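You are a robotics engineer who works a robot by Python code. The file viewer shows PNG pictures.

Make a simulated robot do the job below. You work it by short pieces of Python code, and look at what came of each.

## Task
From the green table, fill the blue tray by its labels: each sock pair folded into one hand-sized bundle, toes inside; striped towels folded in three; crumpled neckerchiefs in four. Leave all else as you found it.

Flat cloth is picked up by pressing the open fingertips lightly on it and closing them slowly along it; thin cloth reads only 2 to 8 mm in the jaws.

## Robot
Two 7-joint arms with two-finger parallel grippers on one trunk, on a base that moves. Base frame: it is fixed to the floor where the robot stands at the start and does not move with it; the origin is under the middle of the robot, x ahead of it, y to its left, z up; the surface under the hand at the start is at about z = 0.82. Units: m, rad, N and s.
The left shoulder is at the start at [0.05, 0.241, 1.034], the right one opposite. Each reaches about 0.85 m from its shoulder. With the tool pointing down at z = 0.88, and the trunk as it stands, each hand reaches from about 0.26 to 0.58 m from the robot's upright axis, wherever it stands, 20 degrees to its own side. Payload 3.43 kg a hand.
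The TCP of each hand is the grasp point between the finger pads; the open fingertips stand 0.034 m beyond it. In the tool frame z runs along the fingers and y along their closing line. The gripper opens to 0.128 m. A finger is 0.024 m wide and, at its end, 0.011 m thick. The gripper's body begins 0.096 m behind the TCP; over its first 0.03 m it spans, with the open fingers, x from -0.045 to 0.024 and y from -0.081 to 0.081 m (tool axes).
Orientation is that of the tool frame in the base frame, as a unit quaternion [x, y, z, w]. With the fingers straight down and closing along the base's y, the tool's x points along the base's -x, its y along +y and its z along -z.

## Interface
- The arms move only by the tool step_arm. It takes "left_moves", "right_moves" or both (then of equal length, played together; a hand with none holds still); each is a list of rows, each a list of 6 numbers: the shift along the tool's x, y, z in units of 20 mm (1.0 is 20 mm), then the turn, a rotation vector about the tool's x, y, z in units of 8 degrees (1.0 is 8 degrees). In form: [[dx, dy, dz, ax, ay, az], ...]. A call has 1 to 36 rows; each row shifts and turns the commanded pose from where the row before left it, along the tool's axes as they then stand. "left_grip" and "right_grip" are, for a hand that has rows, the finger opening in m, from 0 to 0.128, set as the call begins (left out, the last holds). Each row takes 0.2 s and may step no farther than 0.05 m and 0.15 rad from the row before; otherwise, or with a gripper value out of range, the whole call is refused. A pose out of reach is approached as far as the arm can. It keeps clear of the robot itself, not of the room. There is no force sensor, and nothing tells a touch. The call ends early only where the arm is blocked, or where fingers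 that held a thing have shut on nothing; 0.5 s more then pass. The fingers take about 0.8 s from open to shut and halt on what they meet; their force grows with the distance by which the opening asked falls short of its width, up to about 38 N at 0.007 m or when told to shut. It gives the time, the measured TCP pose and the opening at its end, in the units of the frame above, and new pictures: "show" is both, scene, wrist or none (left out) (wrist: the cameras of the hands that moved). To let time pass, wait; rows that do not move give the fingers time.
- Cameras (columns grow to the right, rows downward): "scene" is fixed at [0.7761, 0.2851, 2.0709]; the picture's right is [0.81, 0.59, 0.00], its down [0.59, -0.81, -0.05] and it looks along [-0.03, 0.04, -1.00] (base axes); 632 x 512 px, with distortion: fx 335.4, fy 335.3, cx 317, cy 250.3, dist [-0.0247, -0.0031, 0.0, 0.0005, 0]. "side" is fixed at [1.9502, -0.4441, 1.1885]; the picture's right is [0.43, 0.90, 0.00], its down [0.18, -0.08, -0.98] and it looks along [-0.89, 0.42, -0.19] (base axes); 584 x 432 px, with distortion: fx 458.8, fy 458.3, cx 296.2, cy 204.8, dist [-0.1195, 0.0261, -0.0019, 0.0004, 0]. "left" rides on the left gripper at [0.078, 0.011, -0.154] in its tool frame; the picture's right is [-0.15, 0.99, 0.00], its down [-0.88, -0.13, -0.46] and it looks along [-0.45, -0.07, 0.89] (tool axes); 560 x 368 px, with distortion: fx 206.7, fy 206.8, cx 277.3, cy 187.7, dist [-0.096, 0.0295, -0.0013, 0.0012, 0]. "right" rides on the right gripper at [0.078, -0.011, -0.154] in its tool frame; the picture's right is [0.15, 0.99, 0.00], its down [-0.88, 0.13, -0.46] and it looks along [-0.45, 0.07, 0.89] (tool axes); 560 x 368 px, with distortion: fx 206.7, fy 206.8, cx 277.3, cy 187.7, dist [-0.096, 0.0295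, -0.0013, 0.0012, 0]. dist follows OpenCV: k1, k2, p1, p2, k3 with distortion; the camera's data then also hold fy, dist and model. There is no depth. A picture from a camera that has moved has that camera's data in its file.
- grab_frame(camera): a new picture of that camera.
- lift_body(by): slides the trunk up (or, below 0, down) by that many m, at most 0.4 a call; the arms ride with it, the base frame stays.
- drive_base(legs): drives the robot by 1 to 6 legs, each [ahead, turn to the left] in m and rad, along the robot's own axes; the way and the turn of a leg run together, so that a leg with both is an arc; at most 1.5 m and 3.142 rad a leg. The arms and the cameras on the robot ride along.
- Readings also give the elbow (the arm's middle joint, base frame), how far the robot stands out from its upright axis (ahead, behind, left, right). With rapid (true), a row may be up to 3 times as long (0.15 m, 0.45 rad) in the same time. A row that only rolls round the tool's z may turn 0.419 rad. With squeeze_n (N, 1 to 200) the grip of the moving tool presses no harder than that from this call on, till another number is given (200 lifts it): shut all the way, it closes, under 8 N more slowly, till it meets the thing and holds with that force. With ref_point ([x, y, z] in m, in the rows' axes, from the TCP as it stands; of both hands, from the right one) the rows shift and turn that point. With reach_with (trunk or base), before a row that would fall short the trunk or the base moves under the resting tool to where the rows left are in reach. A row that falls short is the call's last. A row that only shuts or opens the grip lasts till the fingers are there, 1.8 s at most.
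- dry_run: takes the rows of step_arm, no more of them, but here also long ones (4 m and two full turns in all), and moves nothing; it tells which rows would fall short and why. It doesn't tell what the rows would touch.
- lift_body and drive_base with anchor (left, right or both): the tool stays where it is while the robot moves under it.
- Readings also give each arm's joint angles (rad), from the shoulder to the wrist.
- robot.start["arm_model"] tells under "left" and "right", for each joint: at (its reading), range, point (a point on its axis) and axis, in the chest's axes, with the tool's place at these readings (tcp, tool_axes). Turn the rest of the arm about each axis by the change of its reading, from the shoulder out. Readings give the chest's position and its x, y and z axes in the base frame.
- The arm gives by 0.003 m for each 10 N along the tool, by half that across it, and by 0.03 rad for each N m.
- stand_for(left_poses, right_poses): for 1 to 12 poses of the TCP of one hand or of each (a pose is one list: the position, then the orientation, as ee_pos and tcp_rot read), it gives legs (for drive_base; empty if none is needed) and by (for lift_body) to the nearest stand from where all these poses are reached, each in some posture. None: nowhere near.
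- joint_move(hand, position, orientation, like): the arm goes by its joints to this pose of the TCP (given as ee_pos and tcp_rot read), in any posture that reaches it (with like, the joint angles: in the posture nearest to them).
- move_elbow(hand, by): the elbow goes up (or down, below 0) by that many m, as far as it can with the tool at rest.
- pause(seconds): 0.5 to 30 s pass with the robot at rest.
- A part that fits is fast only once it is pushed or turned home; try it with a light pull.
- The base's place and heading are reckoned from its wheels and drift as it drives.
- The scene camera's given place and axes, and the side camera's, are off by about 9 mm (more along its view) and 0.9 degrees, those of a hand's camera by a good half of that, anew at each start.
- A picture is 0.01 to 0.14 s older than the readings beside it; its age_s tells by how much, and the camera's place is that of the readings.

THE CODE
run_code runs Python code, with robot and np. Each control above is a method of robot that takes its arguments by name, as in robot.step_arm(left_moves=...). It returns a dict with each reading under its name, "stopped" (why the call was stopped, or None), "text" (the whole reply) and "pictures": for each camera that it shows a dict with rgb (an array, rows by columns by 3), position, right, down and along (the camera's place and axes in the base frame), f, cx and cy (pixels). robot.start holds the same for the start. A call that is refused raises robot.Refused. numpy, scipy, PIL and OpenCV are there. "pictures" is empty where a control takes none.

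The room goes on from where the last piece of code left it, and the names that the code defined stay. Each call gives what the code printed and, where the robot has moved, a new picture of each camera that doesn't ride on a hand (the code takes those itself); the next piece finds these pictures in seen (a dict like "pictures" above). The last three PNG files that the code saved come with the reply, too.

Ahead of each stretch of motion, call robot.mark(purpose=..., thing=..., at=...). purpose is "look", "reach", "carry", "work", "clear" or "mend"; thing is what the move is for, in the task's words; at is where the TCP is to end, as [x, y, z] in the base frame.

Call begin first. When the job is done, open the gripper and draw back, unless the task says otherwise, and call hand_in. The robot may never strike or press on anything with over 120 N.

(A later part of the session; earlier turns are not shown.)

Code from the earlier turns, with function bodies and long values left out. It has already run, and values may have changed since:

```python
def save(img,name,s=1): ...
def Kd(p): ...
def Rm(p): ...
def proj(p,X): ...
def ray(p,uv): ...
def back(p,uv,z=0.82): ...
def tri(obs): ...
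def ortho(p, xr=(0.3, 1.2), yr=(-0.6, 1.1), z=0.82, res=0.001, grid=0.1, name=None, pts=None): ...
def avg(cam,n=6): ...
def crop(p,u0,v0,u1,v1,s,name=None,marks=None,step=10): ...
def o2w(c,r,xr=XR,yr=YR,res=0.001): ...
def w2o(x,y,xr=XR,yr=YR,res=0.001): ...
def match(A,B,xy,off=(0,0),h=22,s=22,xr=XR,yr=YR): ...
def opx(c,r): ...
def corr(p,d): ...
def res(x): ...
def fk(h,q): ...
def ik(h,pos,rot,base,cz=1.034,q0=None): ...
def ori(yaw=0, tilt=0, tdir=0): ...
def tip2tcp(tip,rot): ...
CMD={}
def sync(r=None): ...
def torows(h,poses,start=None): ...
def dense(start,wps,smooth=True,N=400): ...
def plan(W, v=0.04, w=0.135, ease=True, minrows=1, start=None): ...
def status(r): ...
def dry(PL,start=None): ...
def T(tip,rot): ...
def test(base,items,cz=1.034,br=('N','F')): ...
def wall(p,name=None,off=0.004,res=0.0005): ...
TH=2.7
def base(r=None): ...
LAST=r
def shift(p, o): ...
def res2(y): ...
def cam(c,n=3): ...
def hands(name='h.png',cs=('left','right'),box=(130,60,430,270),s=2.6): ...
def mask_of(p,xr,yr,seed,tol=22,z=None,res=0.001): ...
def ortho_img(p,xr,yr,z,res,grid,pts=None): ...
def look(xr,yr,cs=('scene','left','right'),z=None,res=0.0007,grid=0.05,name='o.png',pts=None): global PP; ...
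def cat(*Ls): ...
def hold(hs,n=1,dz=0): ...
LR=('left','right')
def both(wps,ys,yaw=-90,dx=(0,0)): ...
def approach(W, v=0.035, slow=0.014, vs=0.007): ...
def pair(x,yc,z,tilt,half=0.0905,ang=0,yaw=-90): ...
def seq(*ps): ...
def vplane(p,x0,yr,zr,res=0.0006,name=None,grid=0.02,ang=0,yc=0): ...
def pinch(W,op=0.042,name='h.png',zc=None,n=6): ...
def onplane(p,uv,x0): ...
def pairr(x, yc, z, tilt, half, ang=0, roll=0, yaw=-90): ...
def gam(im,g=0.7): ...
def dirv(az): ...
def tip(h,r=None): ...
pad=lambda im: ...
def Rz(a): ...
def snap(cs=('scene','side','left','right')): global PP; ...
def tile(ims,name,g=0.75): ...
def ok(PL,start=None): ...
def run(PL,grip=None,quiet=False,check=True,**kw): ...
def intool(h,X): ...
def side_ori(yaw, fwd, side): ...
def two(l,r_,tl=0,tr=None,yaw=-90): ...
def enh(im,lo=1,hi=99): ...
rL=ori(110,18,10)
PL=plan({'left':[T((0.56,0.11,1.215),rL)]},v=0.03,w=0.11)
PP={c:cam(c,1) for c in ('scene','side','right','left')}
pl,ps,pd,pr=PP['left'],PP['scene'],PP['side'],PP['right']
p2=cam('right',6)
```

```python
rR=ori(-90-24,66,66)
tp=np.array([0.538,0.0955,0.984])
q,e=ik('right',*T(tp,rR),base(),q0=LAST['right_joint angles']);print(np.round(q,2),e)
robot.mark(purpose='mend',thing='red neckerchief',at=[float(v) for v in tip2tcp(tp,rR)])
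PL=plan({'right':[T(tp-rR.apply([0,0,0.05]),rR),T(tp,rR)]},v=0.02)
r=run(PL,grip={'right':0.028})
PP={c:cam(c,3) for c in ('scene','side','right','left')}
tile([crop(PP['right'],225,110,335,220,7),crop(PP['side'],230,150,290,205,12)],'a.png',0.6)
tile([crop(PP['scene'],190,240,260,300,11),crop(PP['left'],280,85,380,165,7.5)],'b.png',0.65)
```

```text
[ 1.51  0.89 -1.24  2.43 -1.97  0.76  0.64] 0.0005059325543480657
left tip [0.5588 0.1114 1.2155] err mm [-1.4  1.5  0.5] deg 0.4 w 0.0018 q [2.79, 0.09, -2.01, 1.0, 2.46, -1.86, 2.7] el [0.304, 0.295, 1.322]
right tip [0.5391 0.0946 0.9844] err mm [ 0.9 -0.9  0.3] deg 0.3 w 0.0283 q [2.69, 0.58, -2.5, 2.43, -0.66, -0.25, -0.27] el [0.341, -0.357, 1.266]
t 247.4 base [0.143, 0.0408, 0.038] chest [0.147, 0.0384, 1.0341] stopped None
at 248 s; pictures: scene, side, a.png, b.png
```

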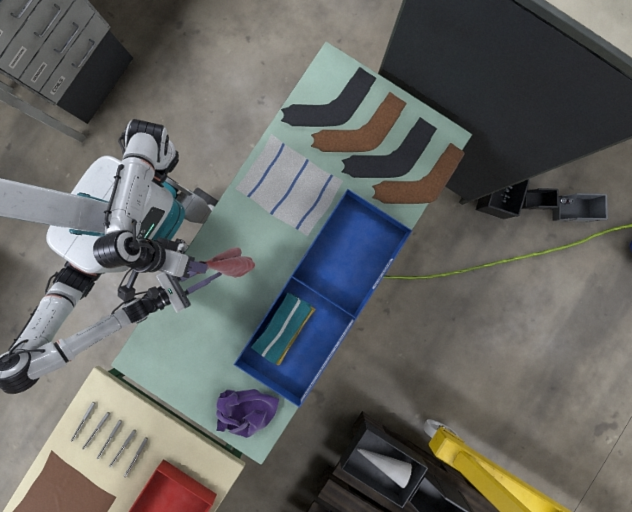

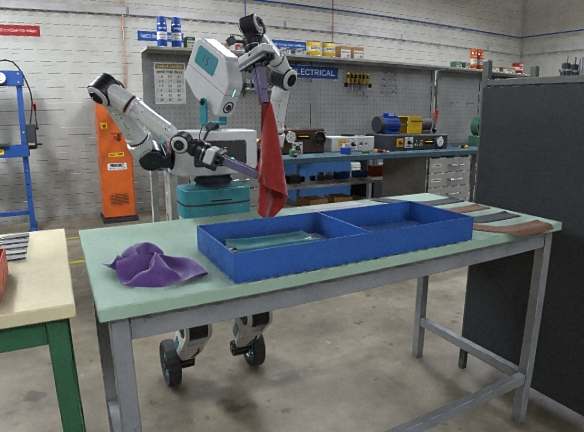

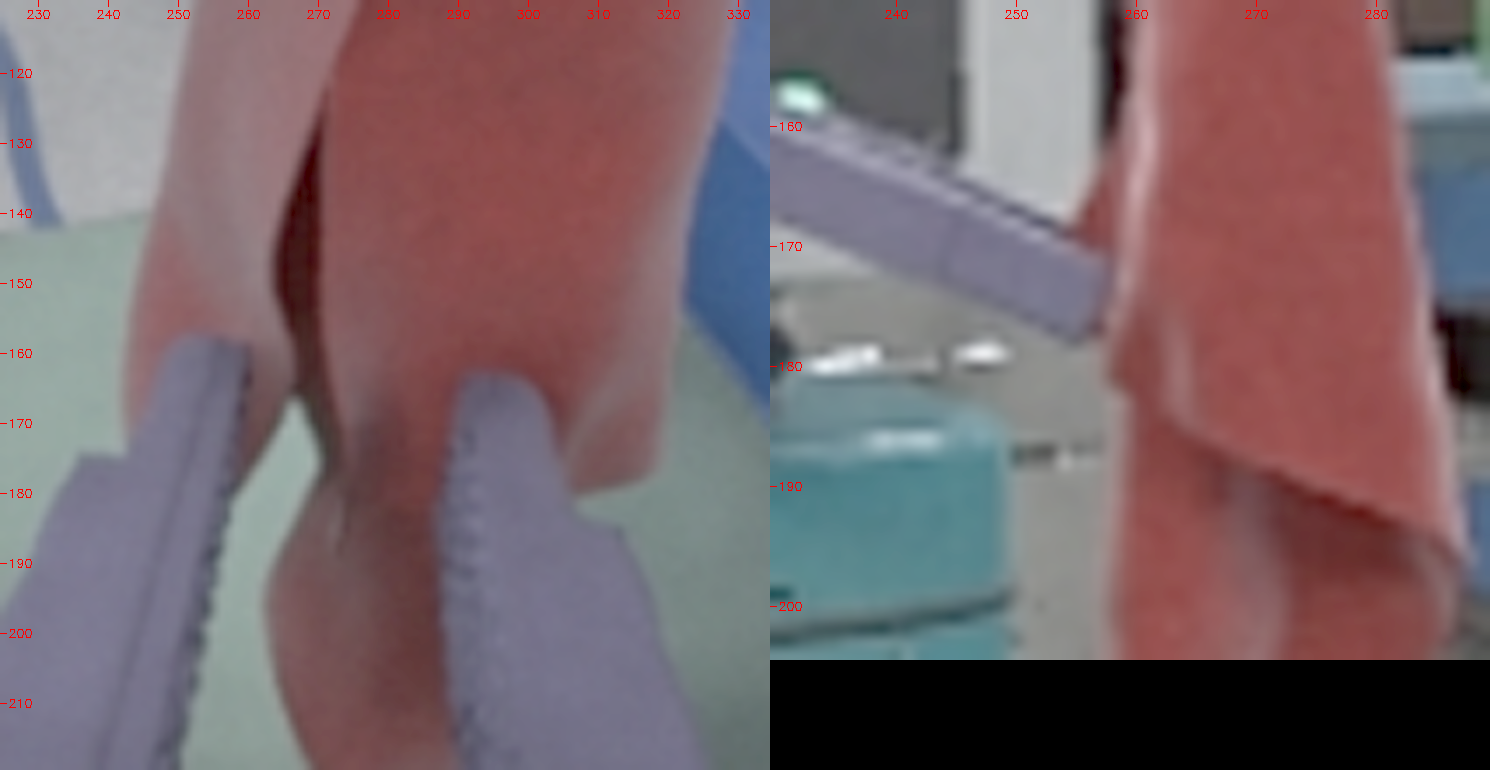

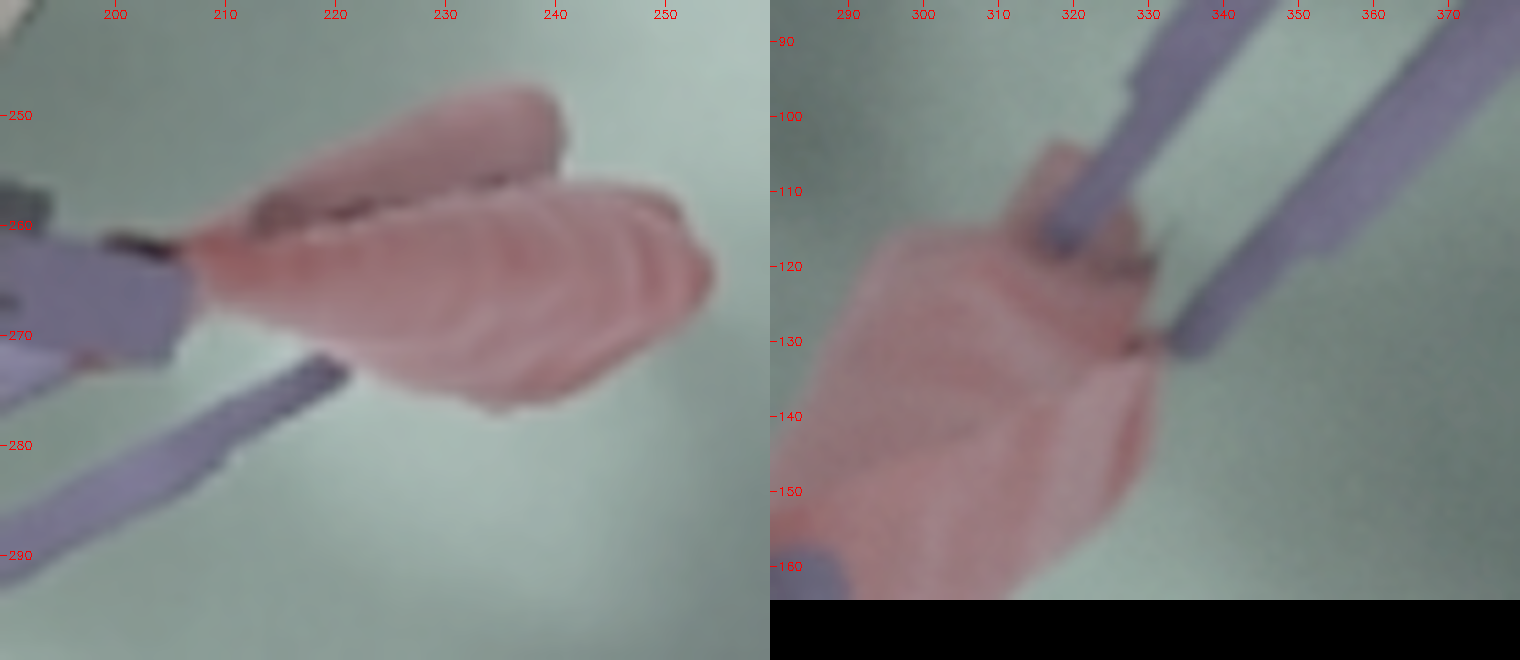

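```python
r=run(hold(['right'],2),grip={'right':0},squeeze_n=30)
assert r['right_width']>0.0005
robot.mark(purpose='work',thing='red neckerchief',at=[0.55,-0.10,1.2])
W={'left':[T((0.56,0.125,1.21),ori(45,18,0)),T((0.555,0.15,1.195),ori(-22,17,0)),T((0.55,0.18,1.17),ori(-90,15,0))],
   'right':[T((0.535,0.03,1.01),ori(-106,55,66)),T((0.54,-0.05,1.08),ori(-97,33,55)),T((0.55,-0.10,1.17),ori(-90,15,0))]}
PL=plan(W,v=0.035,w=0.145)
print(len(PL['left']),[round(float(np.linalg.norm((a[0]+a[1].apply([0,0,.034]))-(b[0]+b[1].apply([0,0,.034])))),3) for a,b in zip(PL['left'],PL['right'])])
r=run(PL)
PP={c:cam(c,3) for c in ('scene','side','right','left')}
tile([crop(PP['side'],185,90,305,230,6),crop(PP['scene'],140,220,270,350,6)],'a.png',0.7)
hands('b.png')
```

```text
left tip [0.5589 0.1113 1.2153] err mm [-1.3  1.4  0.3] deg 0.4 w 0.0018 q [2.79, 0.09, -2.01, 1.0, 2.46, -1.86, 2.7] el [0.3049, 0.295, 1.322]
right tip [0.5385 0.0951 0.9846] err mm [ 0.4 -0.4  0.4] deg 0.4 w 0.0018 q [2.69, 0.58, -2.5, 2.43, -0.66, -0.25, -0.26] el [0.34, -0.356, 1.267]
t 249.2 base [0.143, 0.0408, 0.038] chest [0.1471, 0.0384, 1.0341] stopped None
26 [0.232, 0.232, 0.231, 0.229, 0.228, 0.226, 0.225, 0.223, 0.223, 0.223, 0.222, 0.222, 0.223, 0.224, 0.226, 0.228, 0.231, 0.235, 0.239, 0.244, 0.249, 0.255, 0.262, 0.269, 0.276, 0.28]
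left tip [0.549  0.1802 1.1698] err mm [-1.   0.2 -0.2] deg 0.1 w 0.0018 q [2.55, 0.44, -1.63, 1.35, 2.18, -1.93, -0.59] el [0.347, 0.401, 1.274]
right tip [ 0.5497 -0.1021  1.1696] err mm [-0.4 -2.2 -0.4] deg 0.3 w 0.0018 q [2.69, 0.48, -1.82, 1.4, -0.86, 1.87, -0.61] el [0.337, -0.325, 1.287]
t 255.6 base [0.143, 0.0408, 0.038] chest [0.1472, 0.0382, 1.0339] stopped None
at 258 s; pictures: scene, side, a.png, b.png
```

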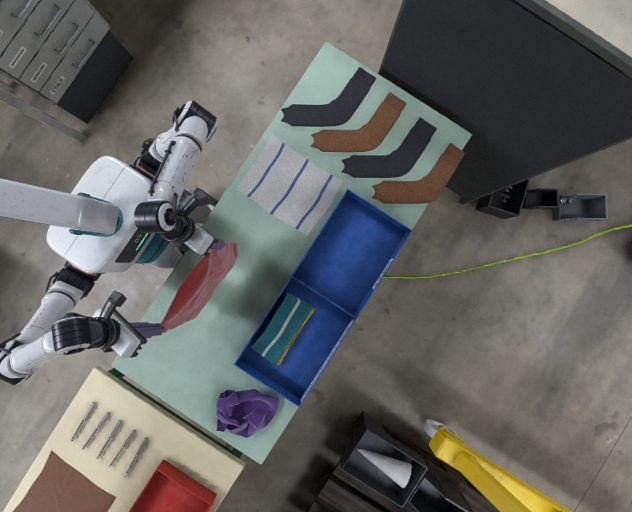

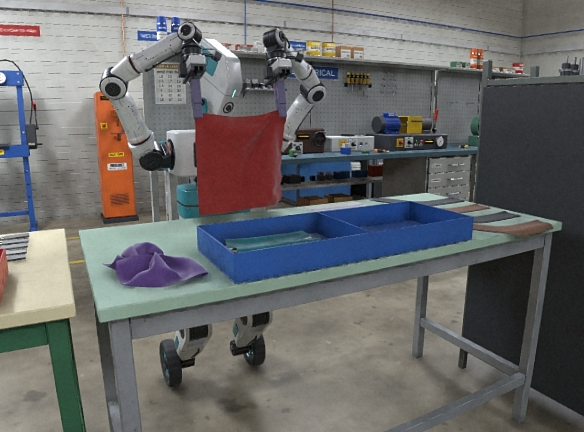

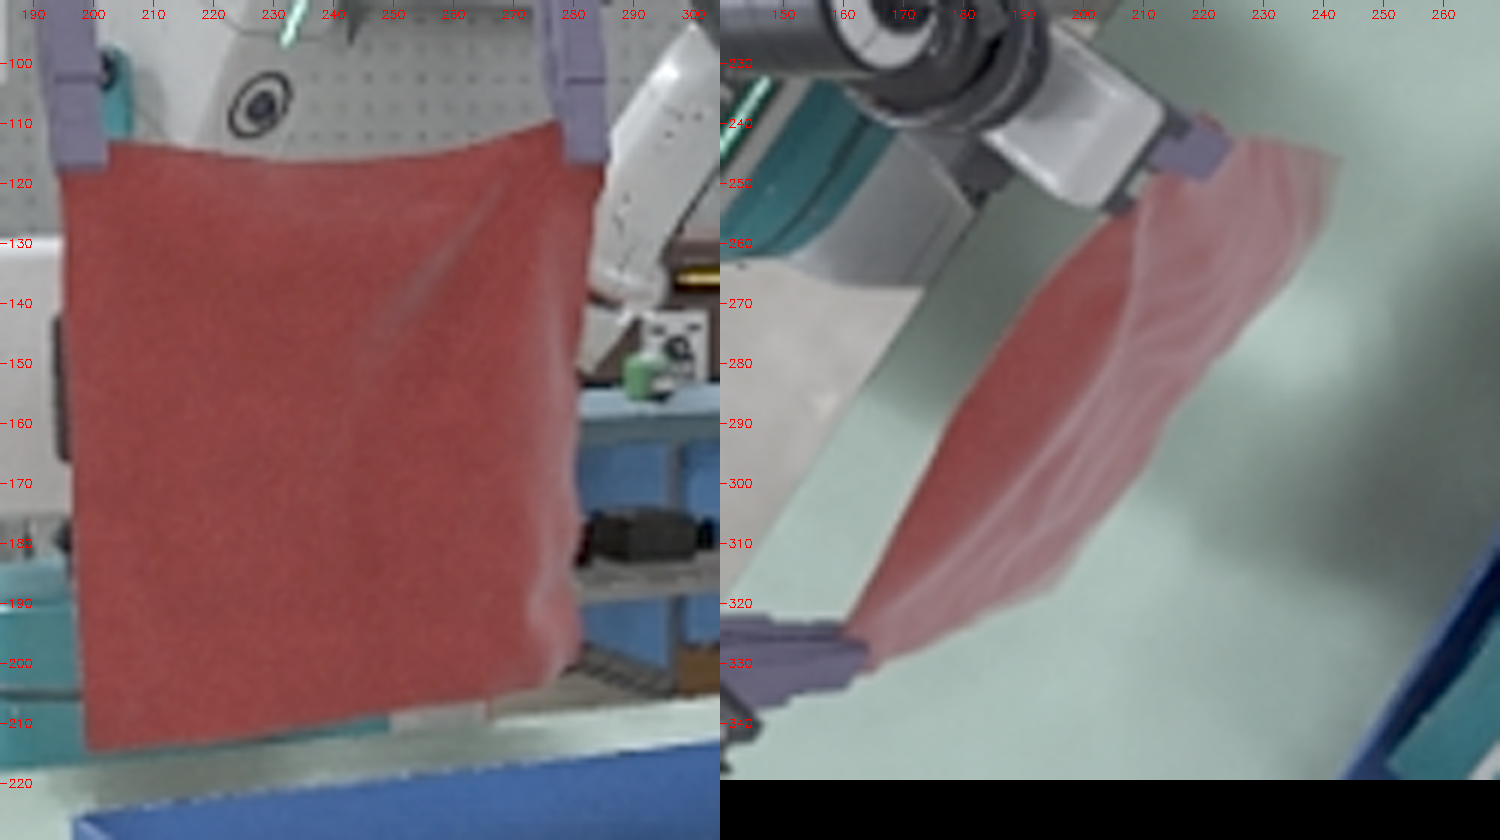

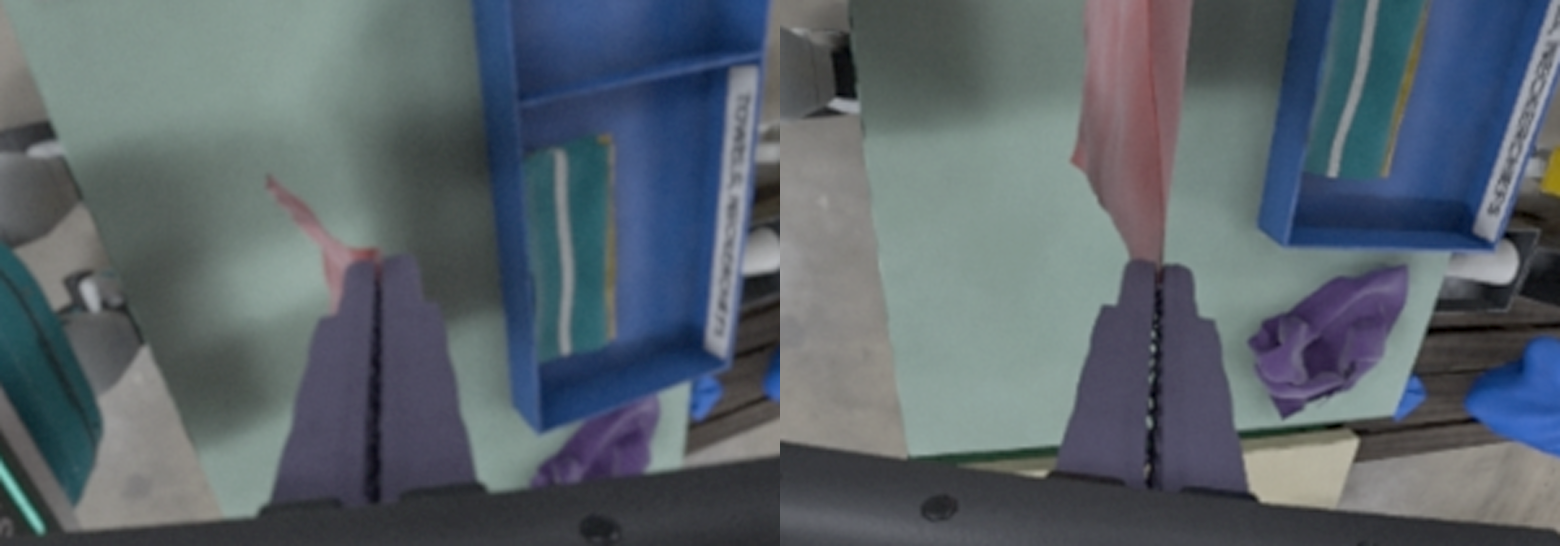

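```python
PP={c:cam(c,2) for c in ('scene','side','right','left')}
pl,ps,pd,pr=PP['left'],PP['scene'],PP['side'],PP['right']
im=vplane(pd,0.55,(-0.15,0.23),(0.84,1.21),res=0.0005,name='a.png')
tile([crop(ps,140,220,270,350,6),crop(pl,210,110,310,200,7)],'b.png')
print(tri([(pd,(198.5,214.5)),(ps,(195,317))]))
print(tri([(pd,(281,198)),(pl,(232.5,127))]))
```

```text
(array([ 0.55305934, -0.11540631,  0.87165542]), [array([-1. , -0.3]), array([ 0.8, -0.5])])
(array([0.52238407, 0.1873613 , 0.89364908]), [array([-0.1, -0. ]), array([ 0. , -0.1])])
at 258 s; pictures: a.png, b.png
```

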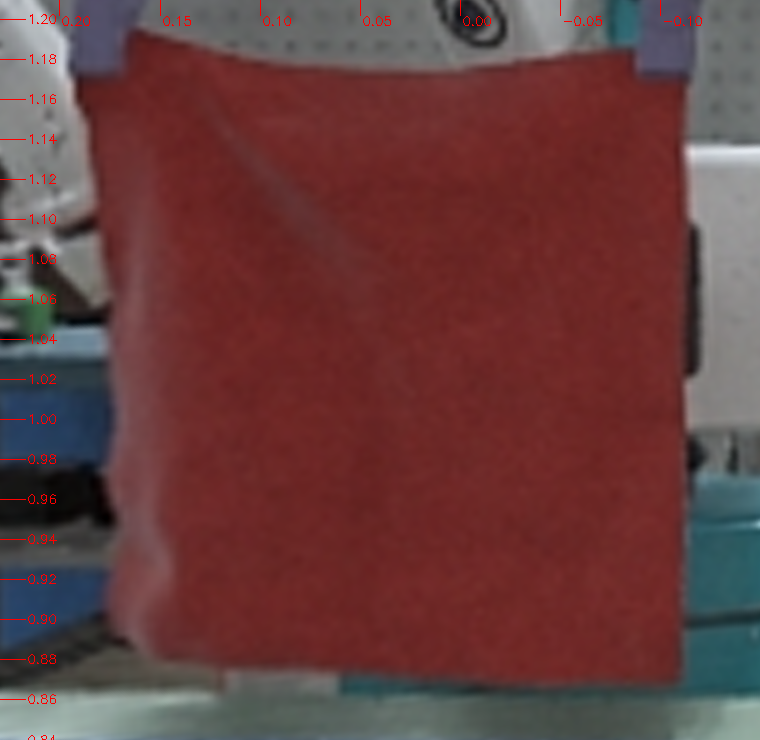

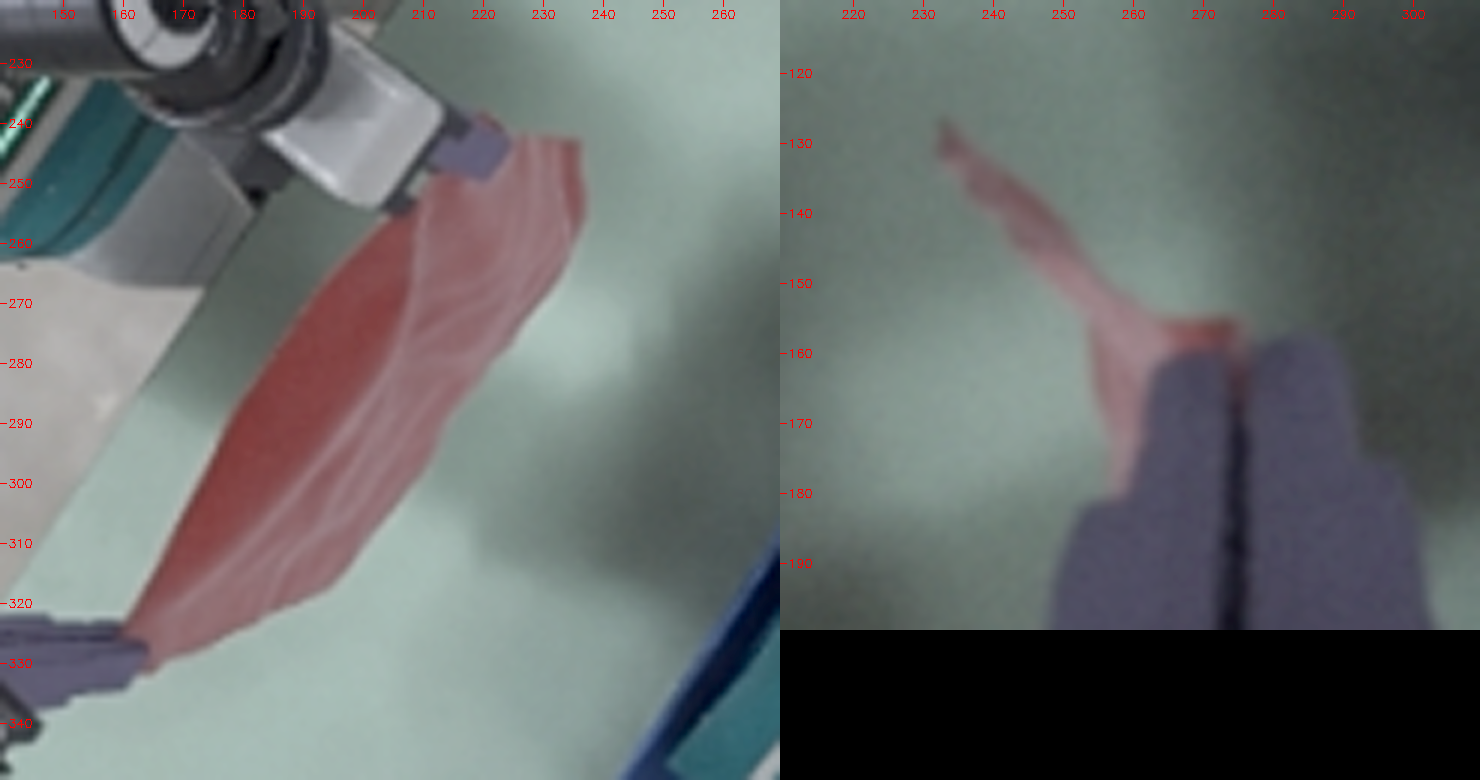

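```python
def hp(x,z,tl,dl=(0,0,-0.01),yl=0.187,yr=-0.106,sl=5):
    return {'left':T(np.array([x,yl,z])+dl,side_ori(-90,tl,sl)),'right':T((x,yr,z),ori(-90,tl))}
robot.mark(purpose='work',thing='red neckerchief',at=[0.65,-0.106,0.97])
W=seq(hp(0.545,1.138,16),hp(0.57,1.108,18),hp(0.635,1.04,20),hp(0.69,0.982,22),hp(0.693,0.968,23),hp(0.665,0.945,26,dl=(0.004,0,-0.007)))
PL=plan(W,v=0.022)
r=run(PL)
look((0.45,0.78),(-0.17,0.25),res=0.0008,z=0.822)
tile([crop(cam('side'),185,150,305,240,8)],'a.png')
```

```text
left tip [0.6691 0.1876 0.9383] err mm [0.  0.8 0.3] deg 0.3 w 0.0018 q [2.22, 0.53, -1.89, 1.82, 1.66, -1.38, -0.35] el [0.409, 0.43, 1.196]
right tip [ 0.6655 -0.1066  0.9443] err mm [ 0.5 -0.8 -0.8] deg 0.5 w 0.0018 q [2.38, 0.64, -2.06, 1.91, -1.38, 1.24, -0.37] el [0.395, -0.366, 1.215]
t 261.2 base [0.143, 0.0408, 0.038] chest [0.1472, 0.0384, 1.034] stopped None
at 262 s; pictures: scene, side, o.png, a.png
```

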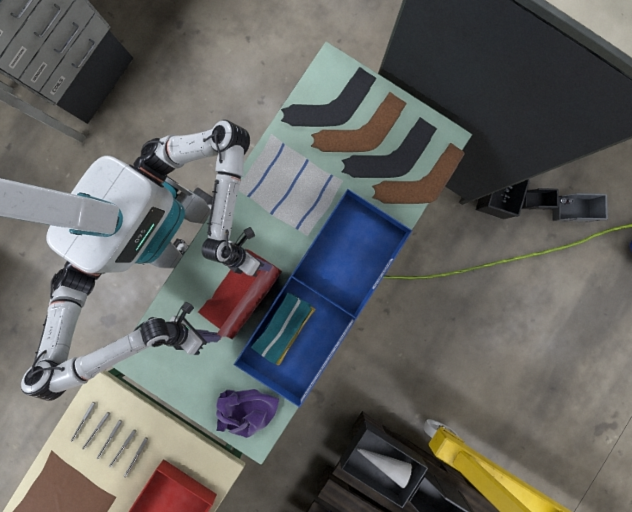

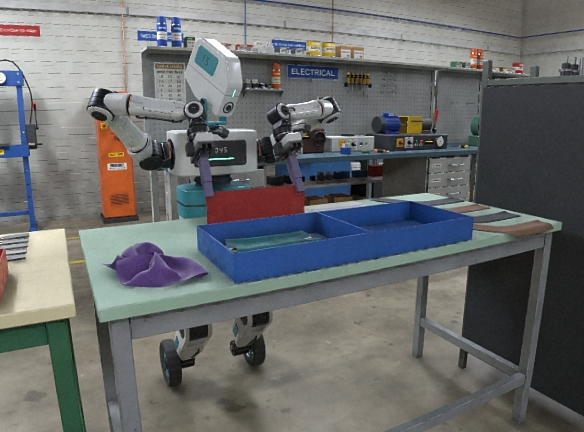

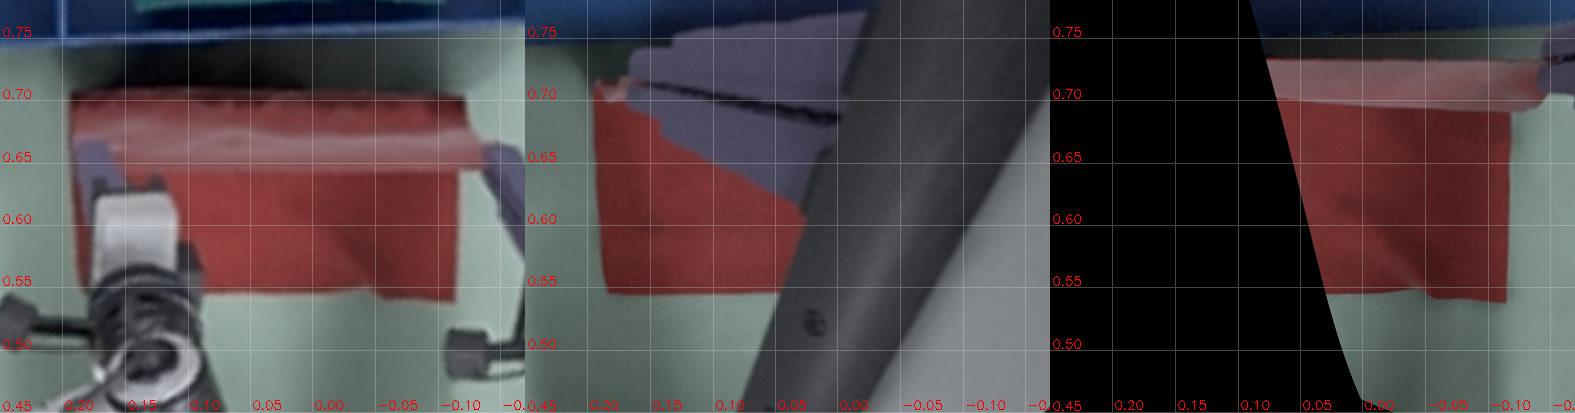

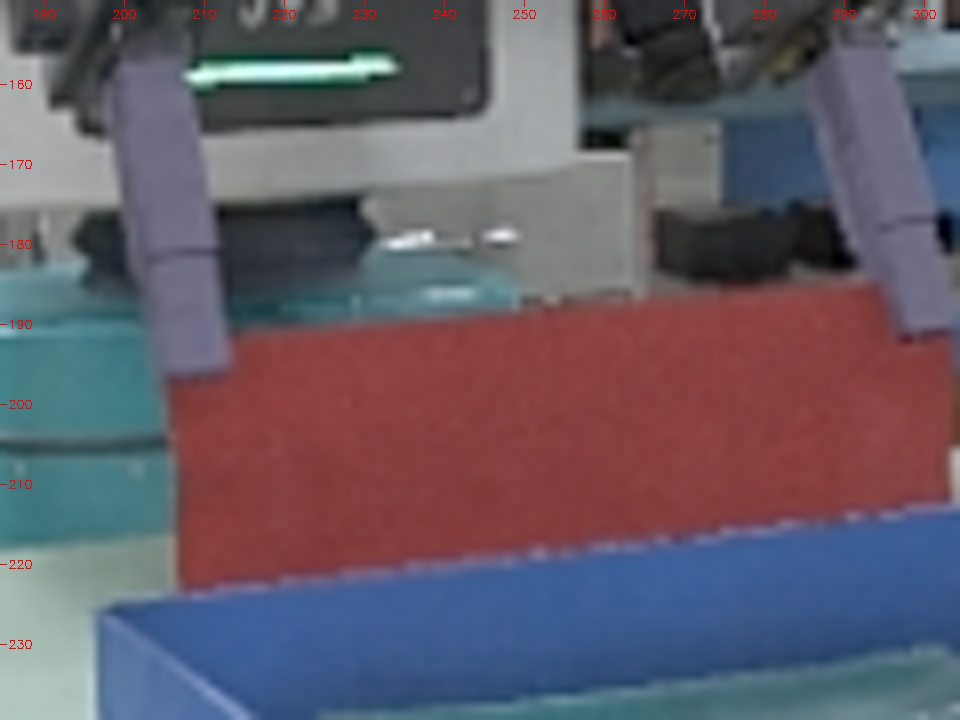

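```python
robot.mark(purpose='work',thing='red neckerchief',at=[0.537,-0.111,0.868])
W=seq(hp(0.62,0.906,28,dl=(0.01,0,-0.004),yl=0.184,yr=-0.109),hp(0.576,0.862,30,dl=(0.014,0,-0.001),yl=0.182,yr=-0.111),hp(0.554,0.838,30,dl=(0.016,0,0.001),yl=0.181,yr=-0.112))
PL=plan(W,v=0.02)
r=run(PL)
look((0.47,0.76),(-0.16,0.23),res=0.00075,z=0.824)
hands('a.png',box=(170,80,390,250),s=3.4)
```

```text
left tip [0.5701 0.181  0.8388] err mm [ 0.1  0.1 -0.2] deg 0.2 w 0.0018 q [2.16, 0.56, -2.0, 2.33, 1.35, -1.32, 0.19] el [0.415, 0.438, 1.18]
right tip [ 0.5547 -0.1121  0.8374] err mm [ 0.7 -0.4 -0.6] deg 0.5 w 0.0018 q [2.36, 0.7, -2.2, 2.48, -1.81, 1.14, 0.23] el [0.393, -0.384, 1.201]
t 263.8 base [0.143, 0.0408, 0.038] chest [0.1471, 0.0383, 1.0347] stopped None
at 264 s; pictures: scene, side, o.png, a.png
```

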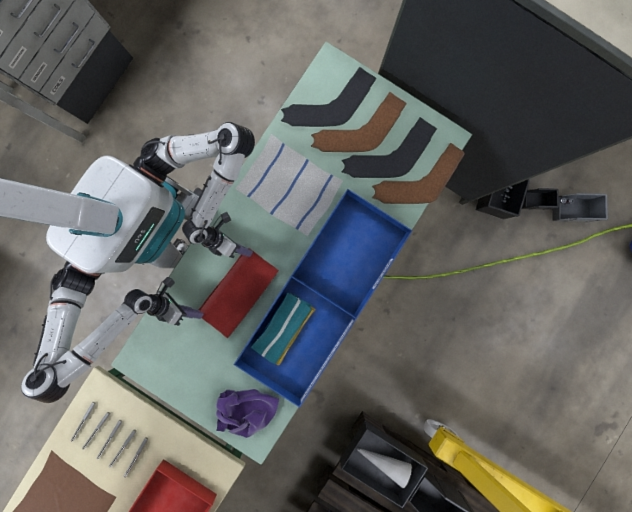

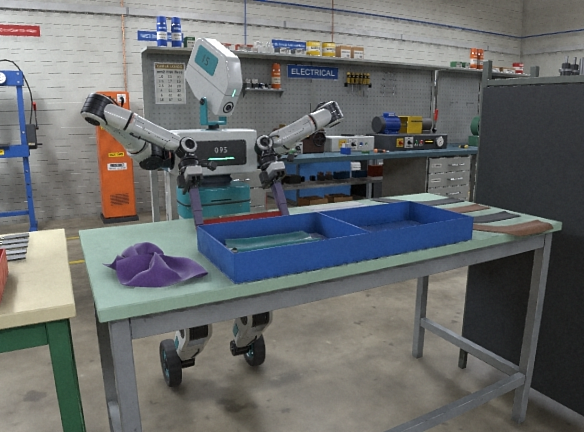

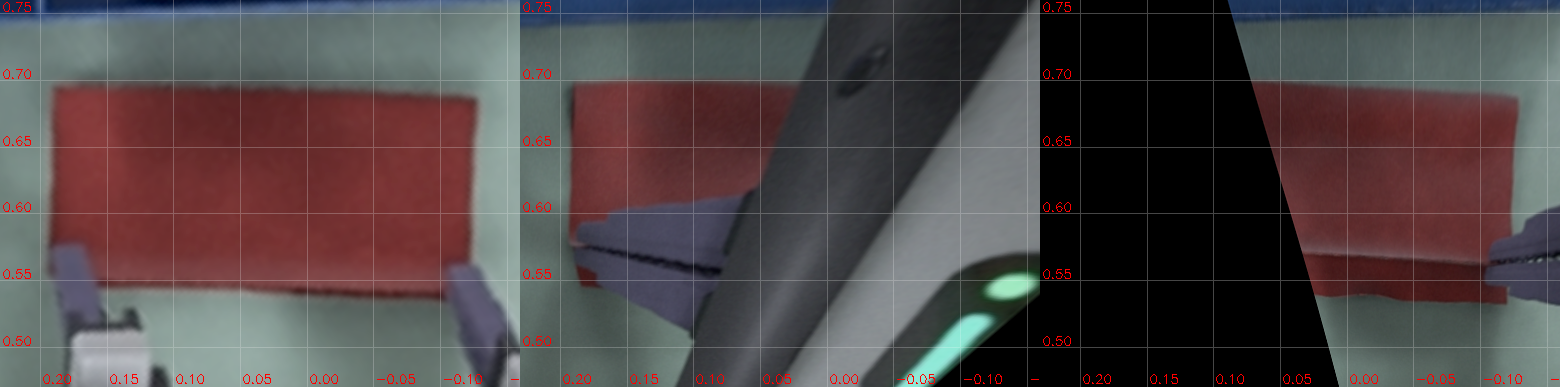

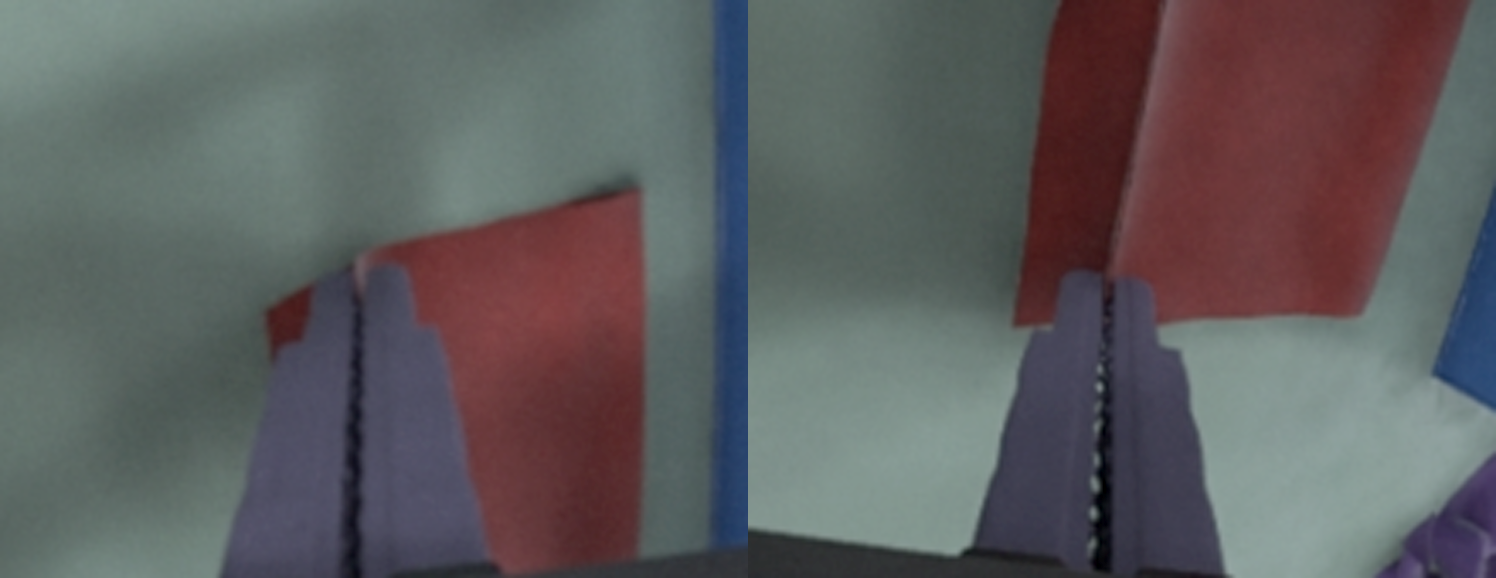

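```python
robot.mark(purpose='clear',thing='red neckerchief',at=[0.615,0.035,0.93])
r=run(hold(LR,1),grip={'left':0.014,'right':0.014},squeeze_n=200,quiet=True)
def ax(h,d): return (CMD[h][0]+CMD[h][1].apply([0,0,d]),CMD[h][1])
A=plan({h:[ax(h,-0.034)] for h in LR},v=0.014)
r=run(A,quiet=True)
W={'left':[T((0.55,0.22,0.90),ori(-90,22)),T((0.55,0.30,0.96),ori(-90,10,-60))],
   'right':[T((0.57,-0.06,0.90),ori(-60,17)),T((0.615,0.035,0.90),ori(0,0))]}
r=run(plan(W,v=0.04,w=0.14),grip={'right':0.09})
look((0.47,0.76),(-0.16,0.23),res=0.00075,z=0.823)
```

```text
left tip [0.5493 0.3002 0.9593] err mm [-0.8  0.4 -0.8] deg 0.5 w 0.0138 q [2.32, 1.03, -1.86, 1.88, 2.08, -1.62, -0.74] el [0.313, 0.542, 1.148]
right tip [0.6153 0.0348 0.9009] err mm [ 0.2 -0.4  0.9] deg 0.4 w 0.0905 q [2.05, 0.2, -1.79, 1.4, -1.09, 1.53, -1.97] el [0.481, -0.236, 1.171]
t 269.0 base [0.143, 0.0408, 0.038] chest [0.147, 0.0383, 1.0336] stopped None
at 269 s; pictures: scene, side, o.png
```

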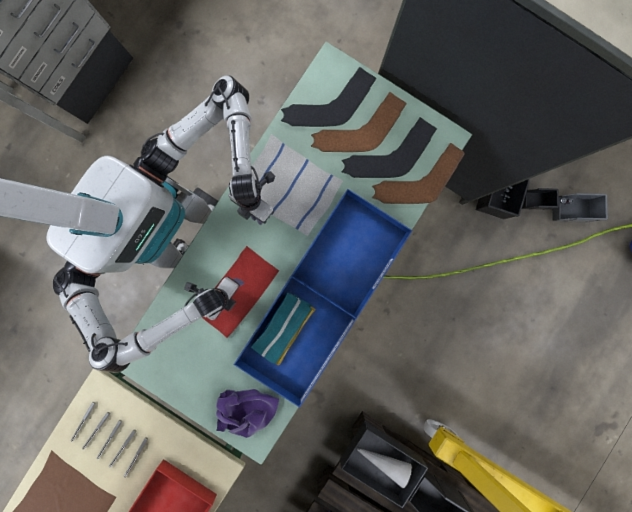

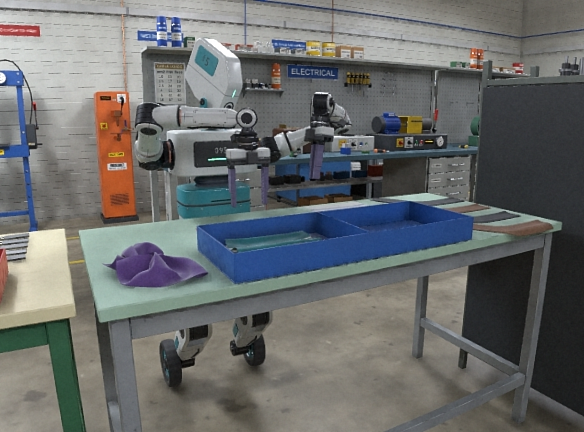

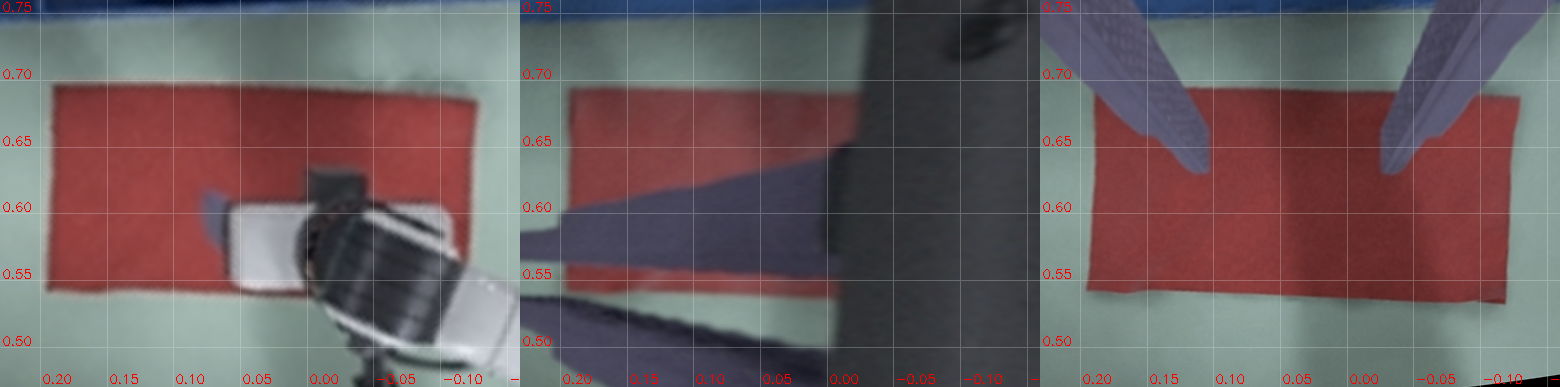

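```python
robot.mark(purpose='reach',thing='red neckerchief',at=[0.612,0.034,0.853])
PL=approach({'right':[T((0.612,0.034,0.8178),ori(-2))]},v=0.03)
r=run(PL)
z=tip('right')[2];print(z)
if 0.8200<z<0.8226:
    r=run(hold(['right'],8),grip={'right':0},squeeze_n=30)
look((0.47,0.76),(-0.16,0.23),res=0.00075,z=0.823)
tile([crop(cam('right',4),190,90,370,230,5),crop(cam('left',4),200,150,360,270,4)],'a.png',0.65)
```

```text
left tip [0.5489 0.3003 0.9595] err mm [-1.2  0.4 -0.5] deg 0.5 w 0.0138 q [2.32, 1.03, -1.86, 1.89, 2.08, -1.62, -0.74] el [0.313, 0.542, 1.149]
right tip [0.6135 0.0343 0.8214] err mm [1.4 0.3 3.6] deg 0.3 w 0.0895 q [1.94, 0.21, -1.88, 1.5, -1.19, 1.38, -1.88] el [0.495, -0.238, 1.14]
t 271.8 base [0.143, 0.0408, 0.038] chest [0.1467, 0.0385, 1.0349] stopped None
0.8214002719007563
left tip [0.549  0.3002 0.9596] err mm [-1.1  0.3 -0.4] deg 0.5 w 0.0138 q [2.32, 1.03, -1.86, 1.89, 2.08, -1.62, -0.74] el [0.313, 0.542, 1.149]
right tip [0.6138 0.0347 0.8215] err mm [1.5 0.5 3.7] deg 0.6 w 0.003 q [1.94, 0.21, -1.88, 1.5, -1.19, 1.38, -1.88] el [0.494, -0.239, 1.14]
t 276.1 base [0.143, 0.0408, 0.038] chest [0.1468, 0.0384, 1.0349] stopped None
at 276 s; pictures: scene, side, o.png, a.png
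```

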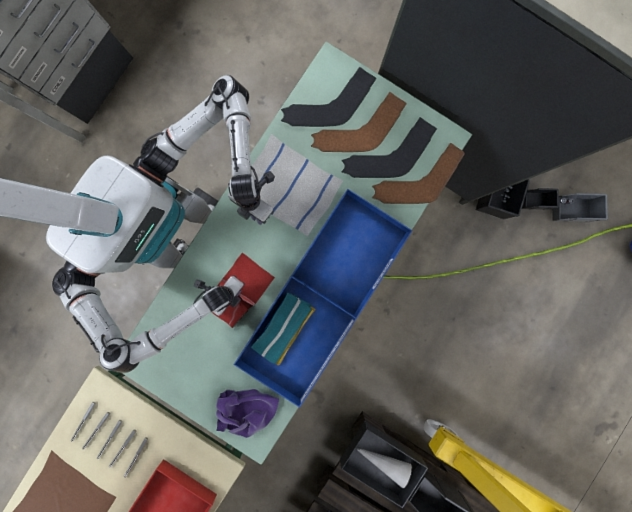

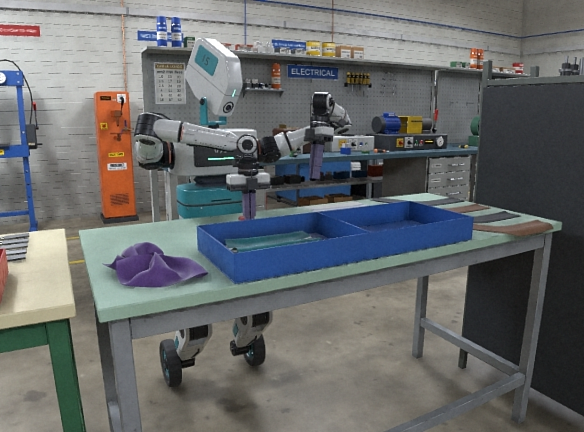

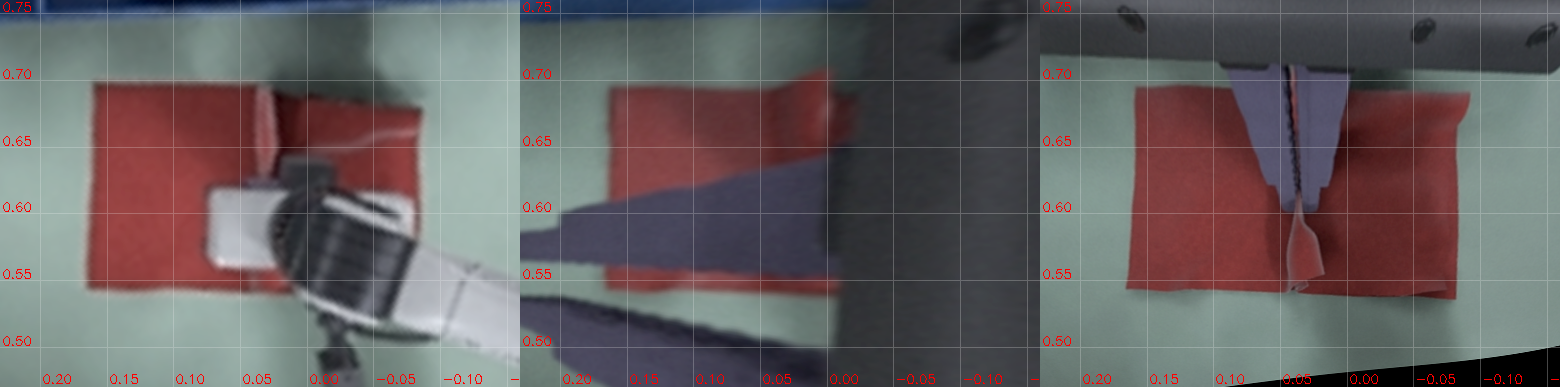

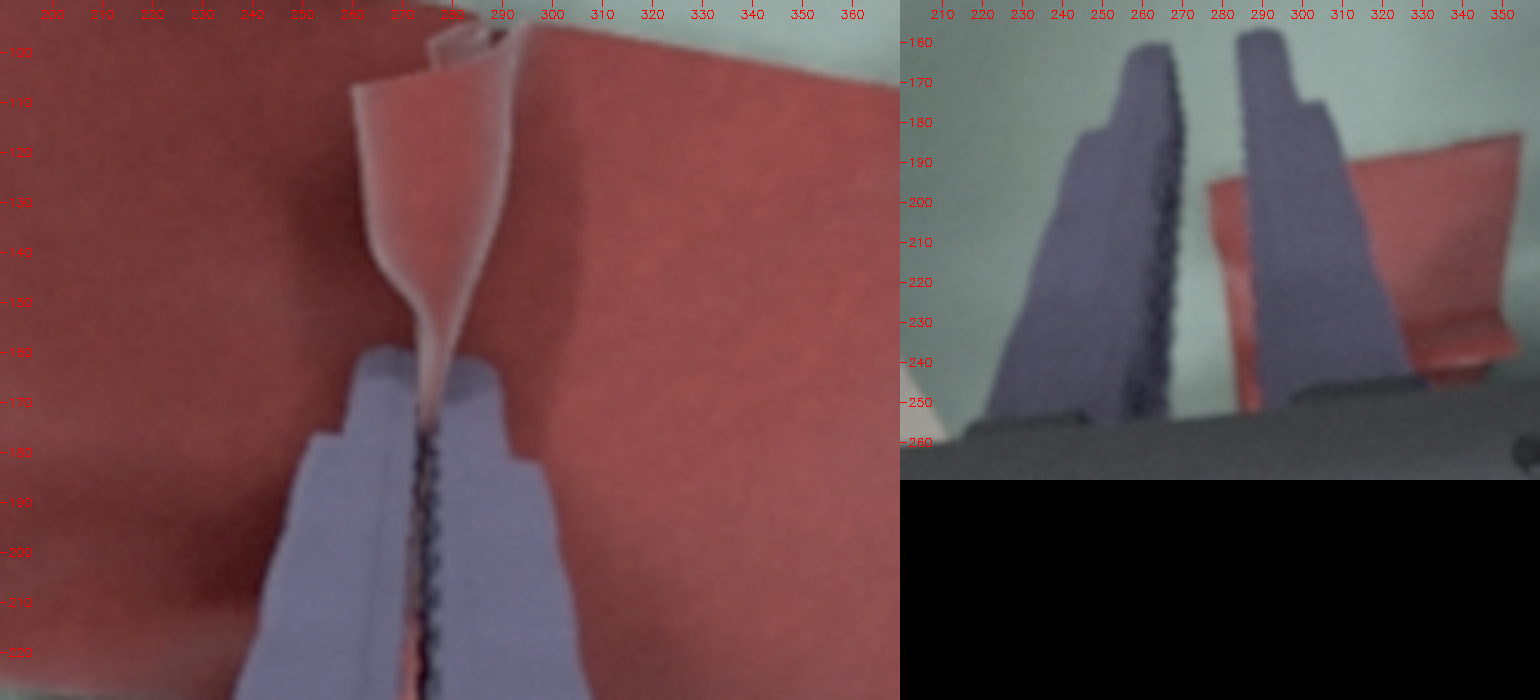

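```python
robot.mark(purpose='work',thing='red neckerchief',at=[0.63,0.0,1.07])
W={'right':[T((0.612,0.034,0.88),ori(-2)),T((0.613,0.033,0.955),ori(-3,2)),T((0.63,0.015,1.02),ori(-30,12))]}
r=run(plan(W,v=0.022,w=0.11))
PP={c:cam(c,2) for c in ('scene','side','right','left')}
tile([crop(PP['right'],190,70,370,230,4.5),crop(PP['side'],205,140,295,230,8)],'a.png',0.65)
```

```text
left tip [0.5492 0.3002 0.9595] err mm [-0.9  0.3 -0.5] deg 0.5 w 0.0138 q [2.32, 1.03, -1.86, 1.89, 2.08, -1.62, -0.74] el [0.313, 0.542, 1.149]
right tip [0.6301 0.0138 1.0205] err mm [-0.1 -1.3  0.4] deg 0.4 w 0.003 q [2.31, 0.25, -1.79, 1.4, -1.06, 1.59, -1.49] el [0.435, -0.25, 1.238]
t 279.2 base [0.143, 0.0408, 0.038] chest [0.1471, 0.0384, 1.0348] stopped None
at 280 s; pictures: scene, side, a.png
```

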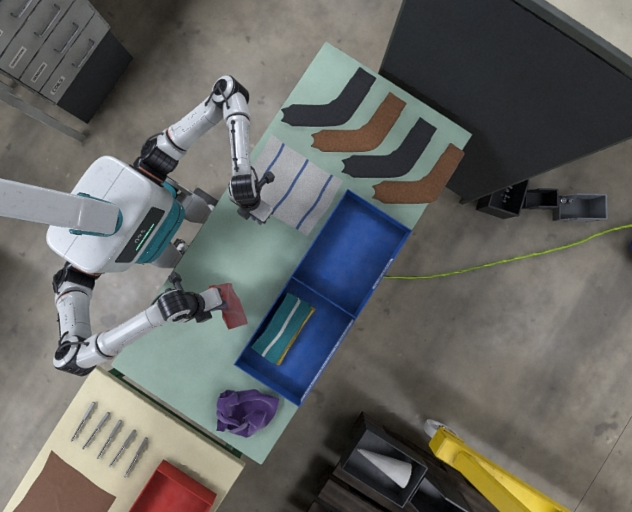

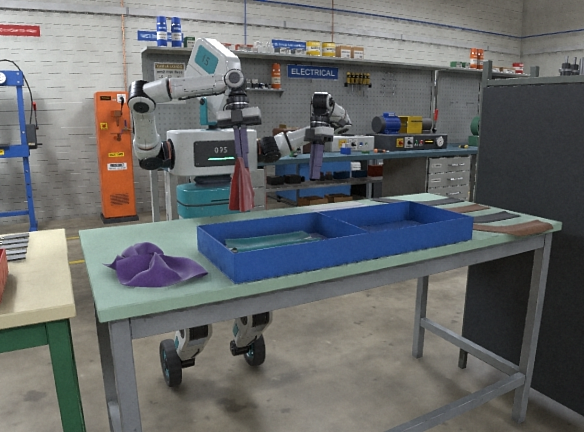

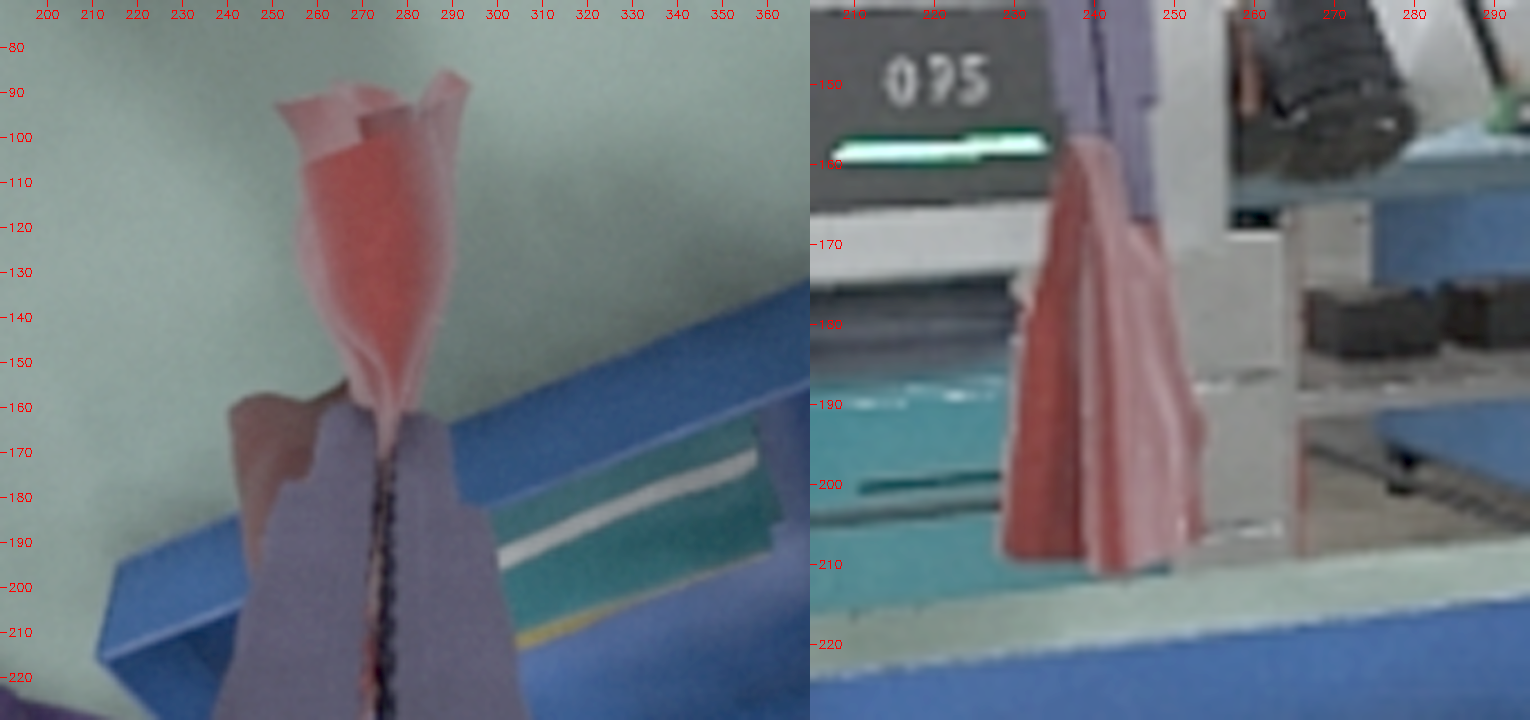

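```python
def rp(x,y,z,t,h='right'): return {h:T((x,y,z),ori(-90+TH,t,TH))}
robot.mark(purpose='carry',thing='red neckerchief',at=[0.96,-0.058,1.0])
W={'right':[T((0.72,-0.02,1.045),ori(-62,25,TH)),rp(0.86,-0.055,1.04,40)['right'],rp(0.96,-0.057,1.01,54)['right'],rp(0.982,-0.056,0.975,57)['right']]}
r=run(plan(W,v=0.028,w=0.11))
PP={c:cam(c,2) for c in ('scene','side','right')}
tile([crop(PP['right'],190,60,370,230,4.5),crop(PP['side'],240,160,340,260,7.5)],'a.png',0.65)
tile([crop(PP['scene'],260,330,350,410,10)],'b.png')
```

```text
left tip [0.5493 0.3002 0.9594] err mm [-0.8  0.3 -0.6] deg 0.5 w 0.0138 q [2.32, 1.03, -1.86, 1.89, 2.08, -1.62, -0.74] el [0.314, 0.541, 1.148]
right tip [ 0.9821 -0.0567  0.9761] err mm [ 0.1 -0.9  1. ] deg 0.4 w 0.003 q [1.96, 0.14, -2.15, 0.84, -1.68, 0.68, -0.65] el [0.496, -0.22, 1.14]
t 284.0 base [0.143, 0.0408, 0.038] chest [0.1471, 0.0384, 1.0334] stopped None
at 285 s; pictures: scene, side, a.png, b.png
```

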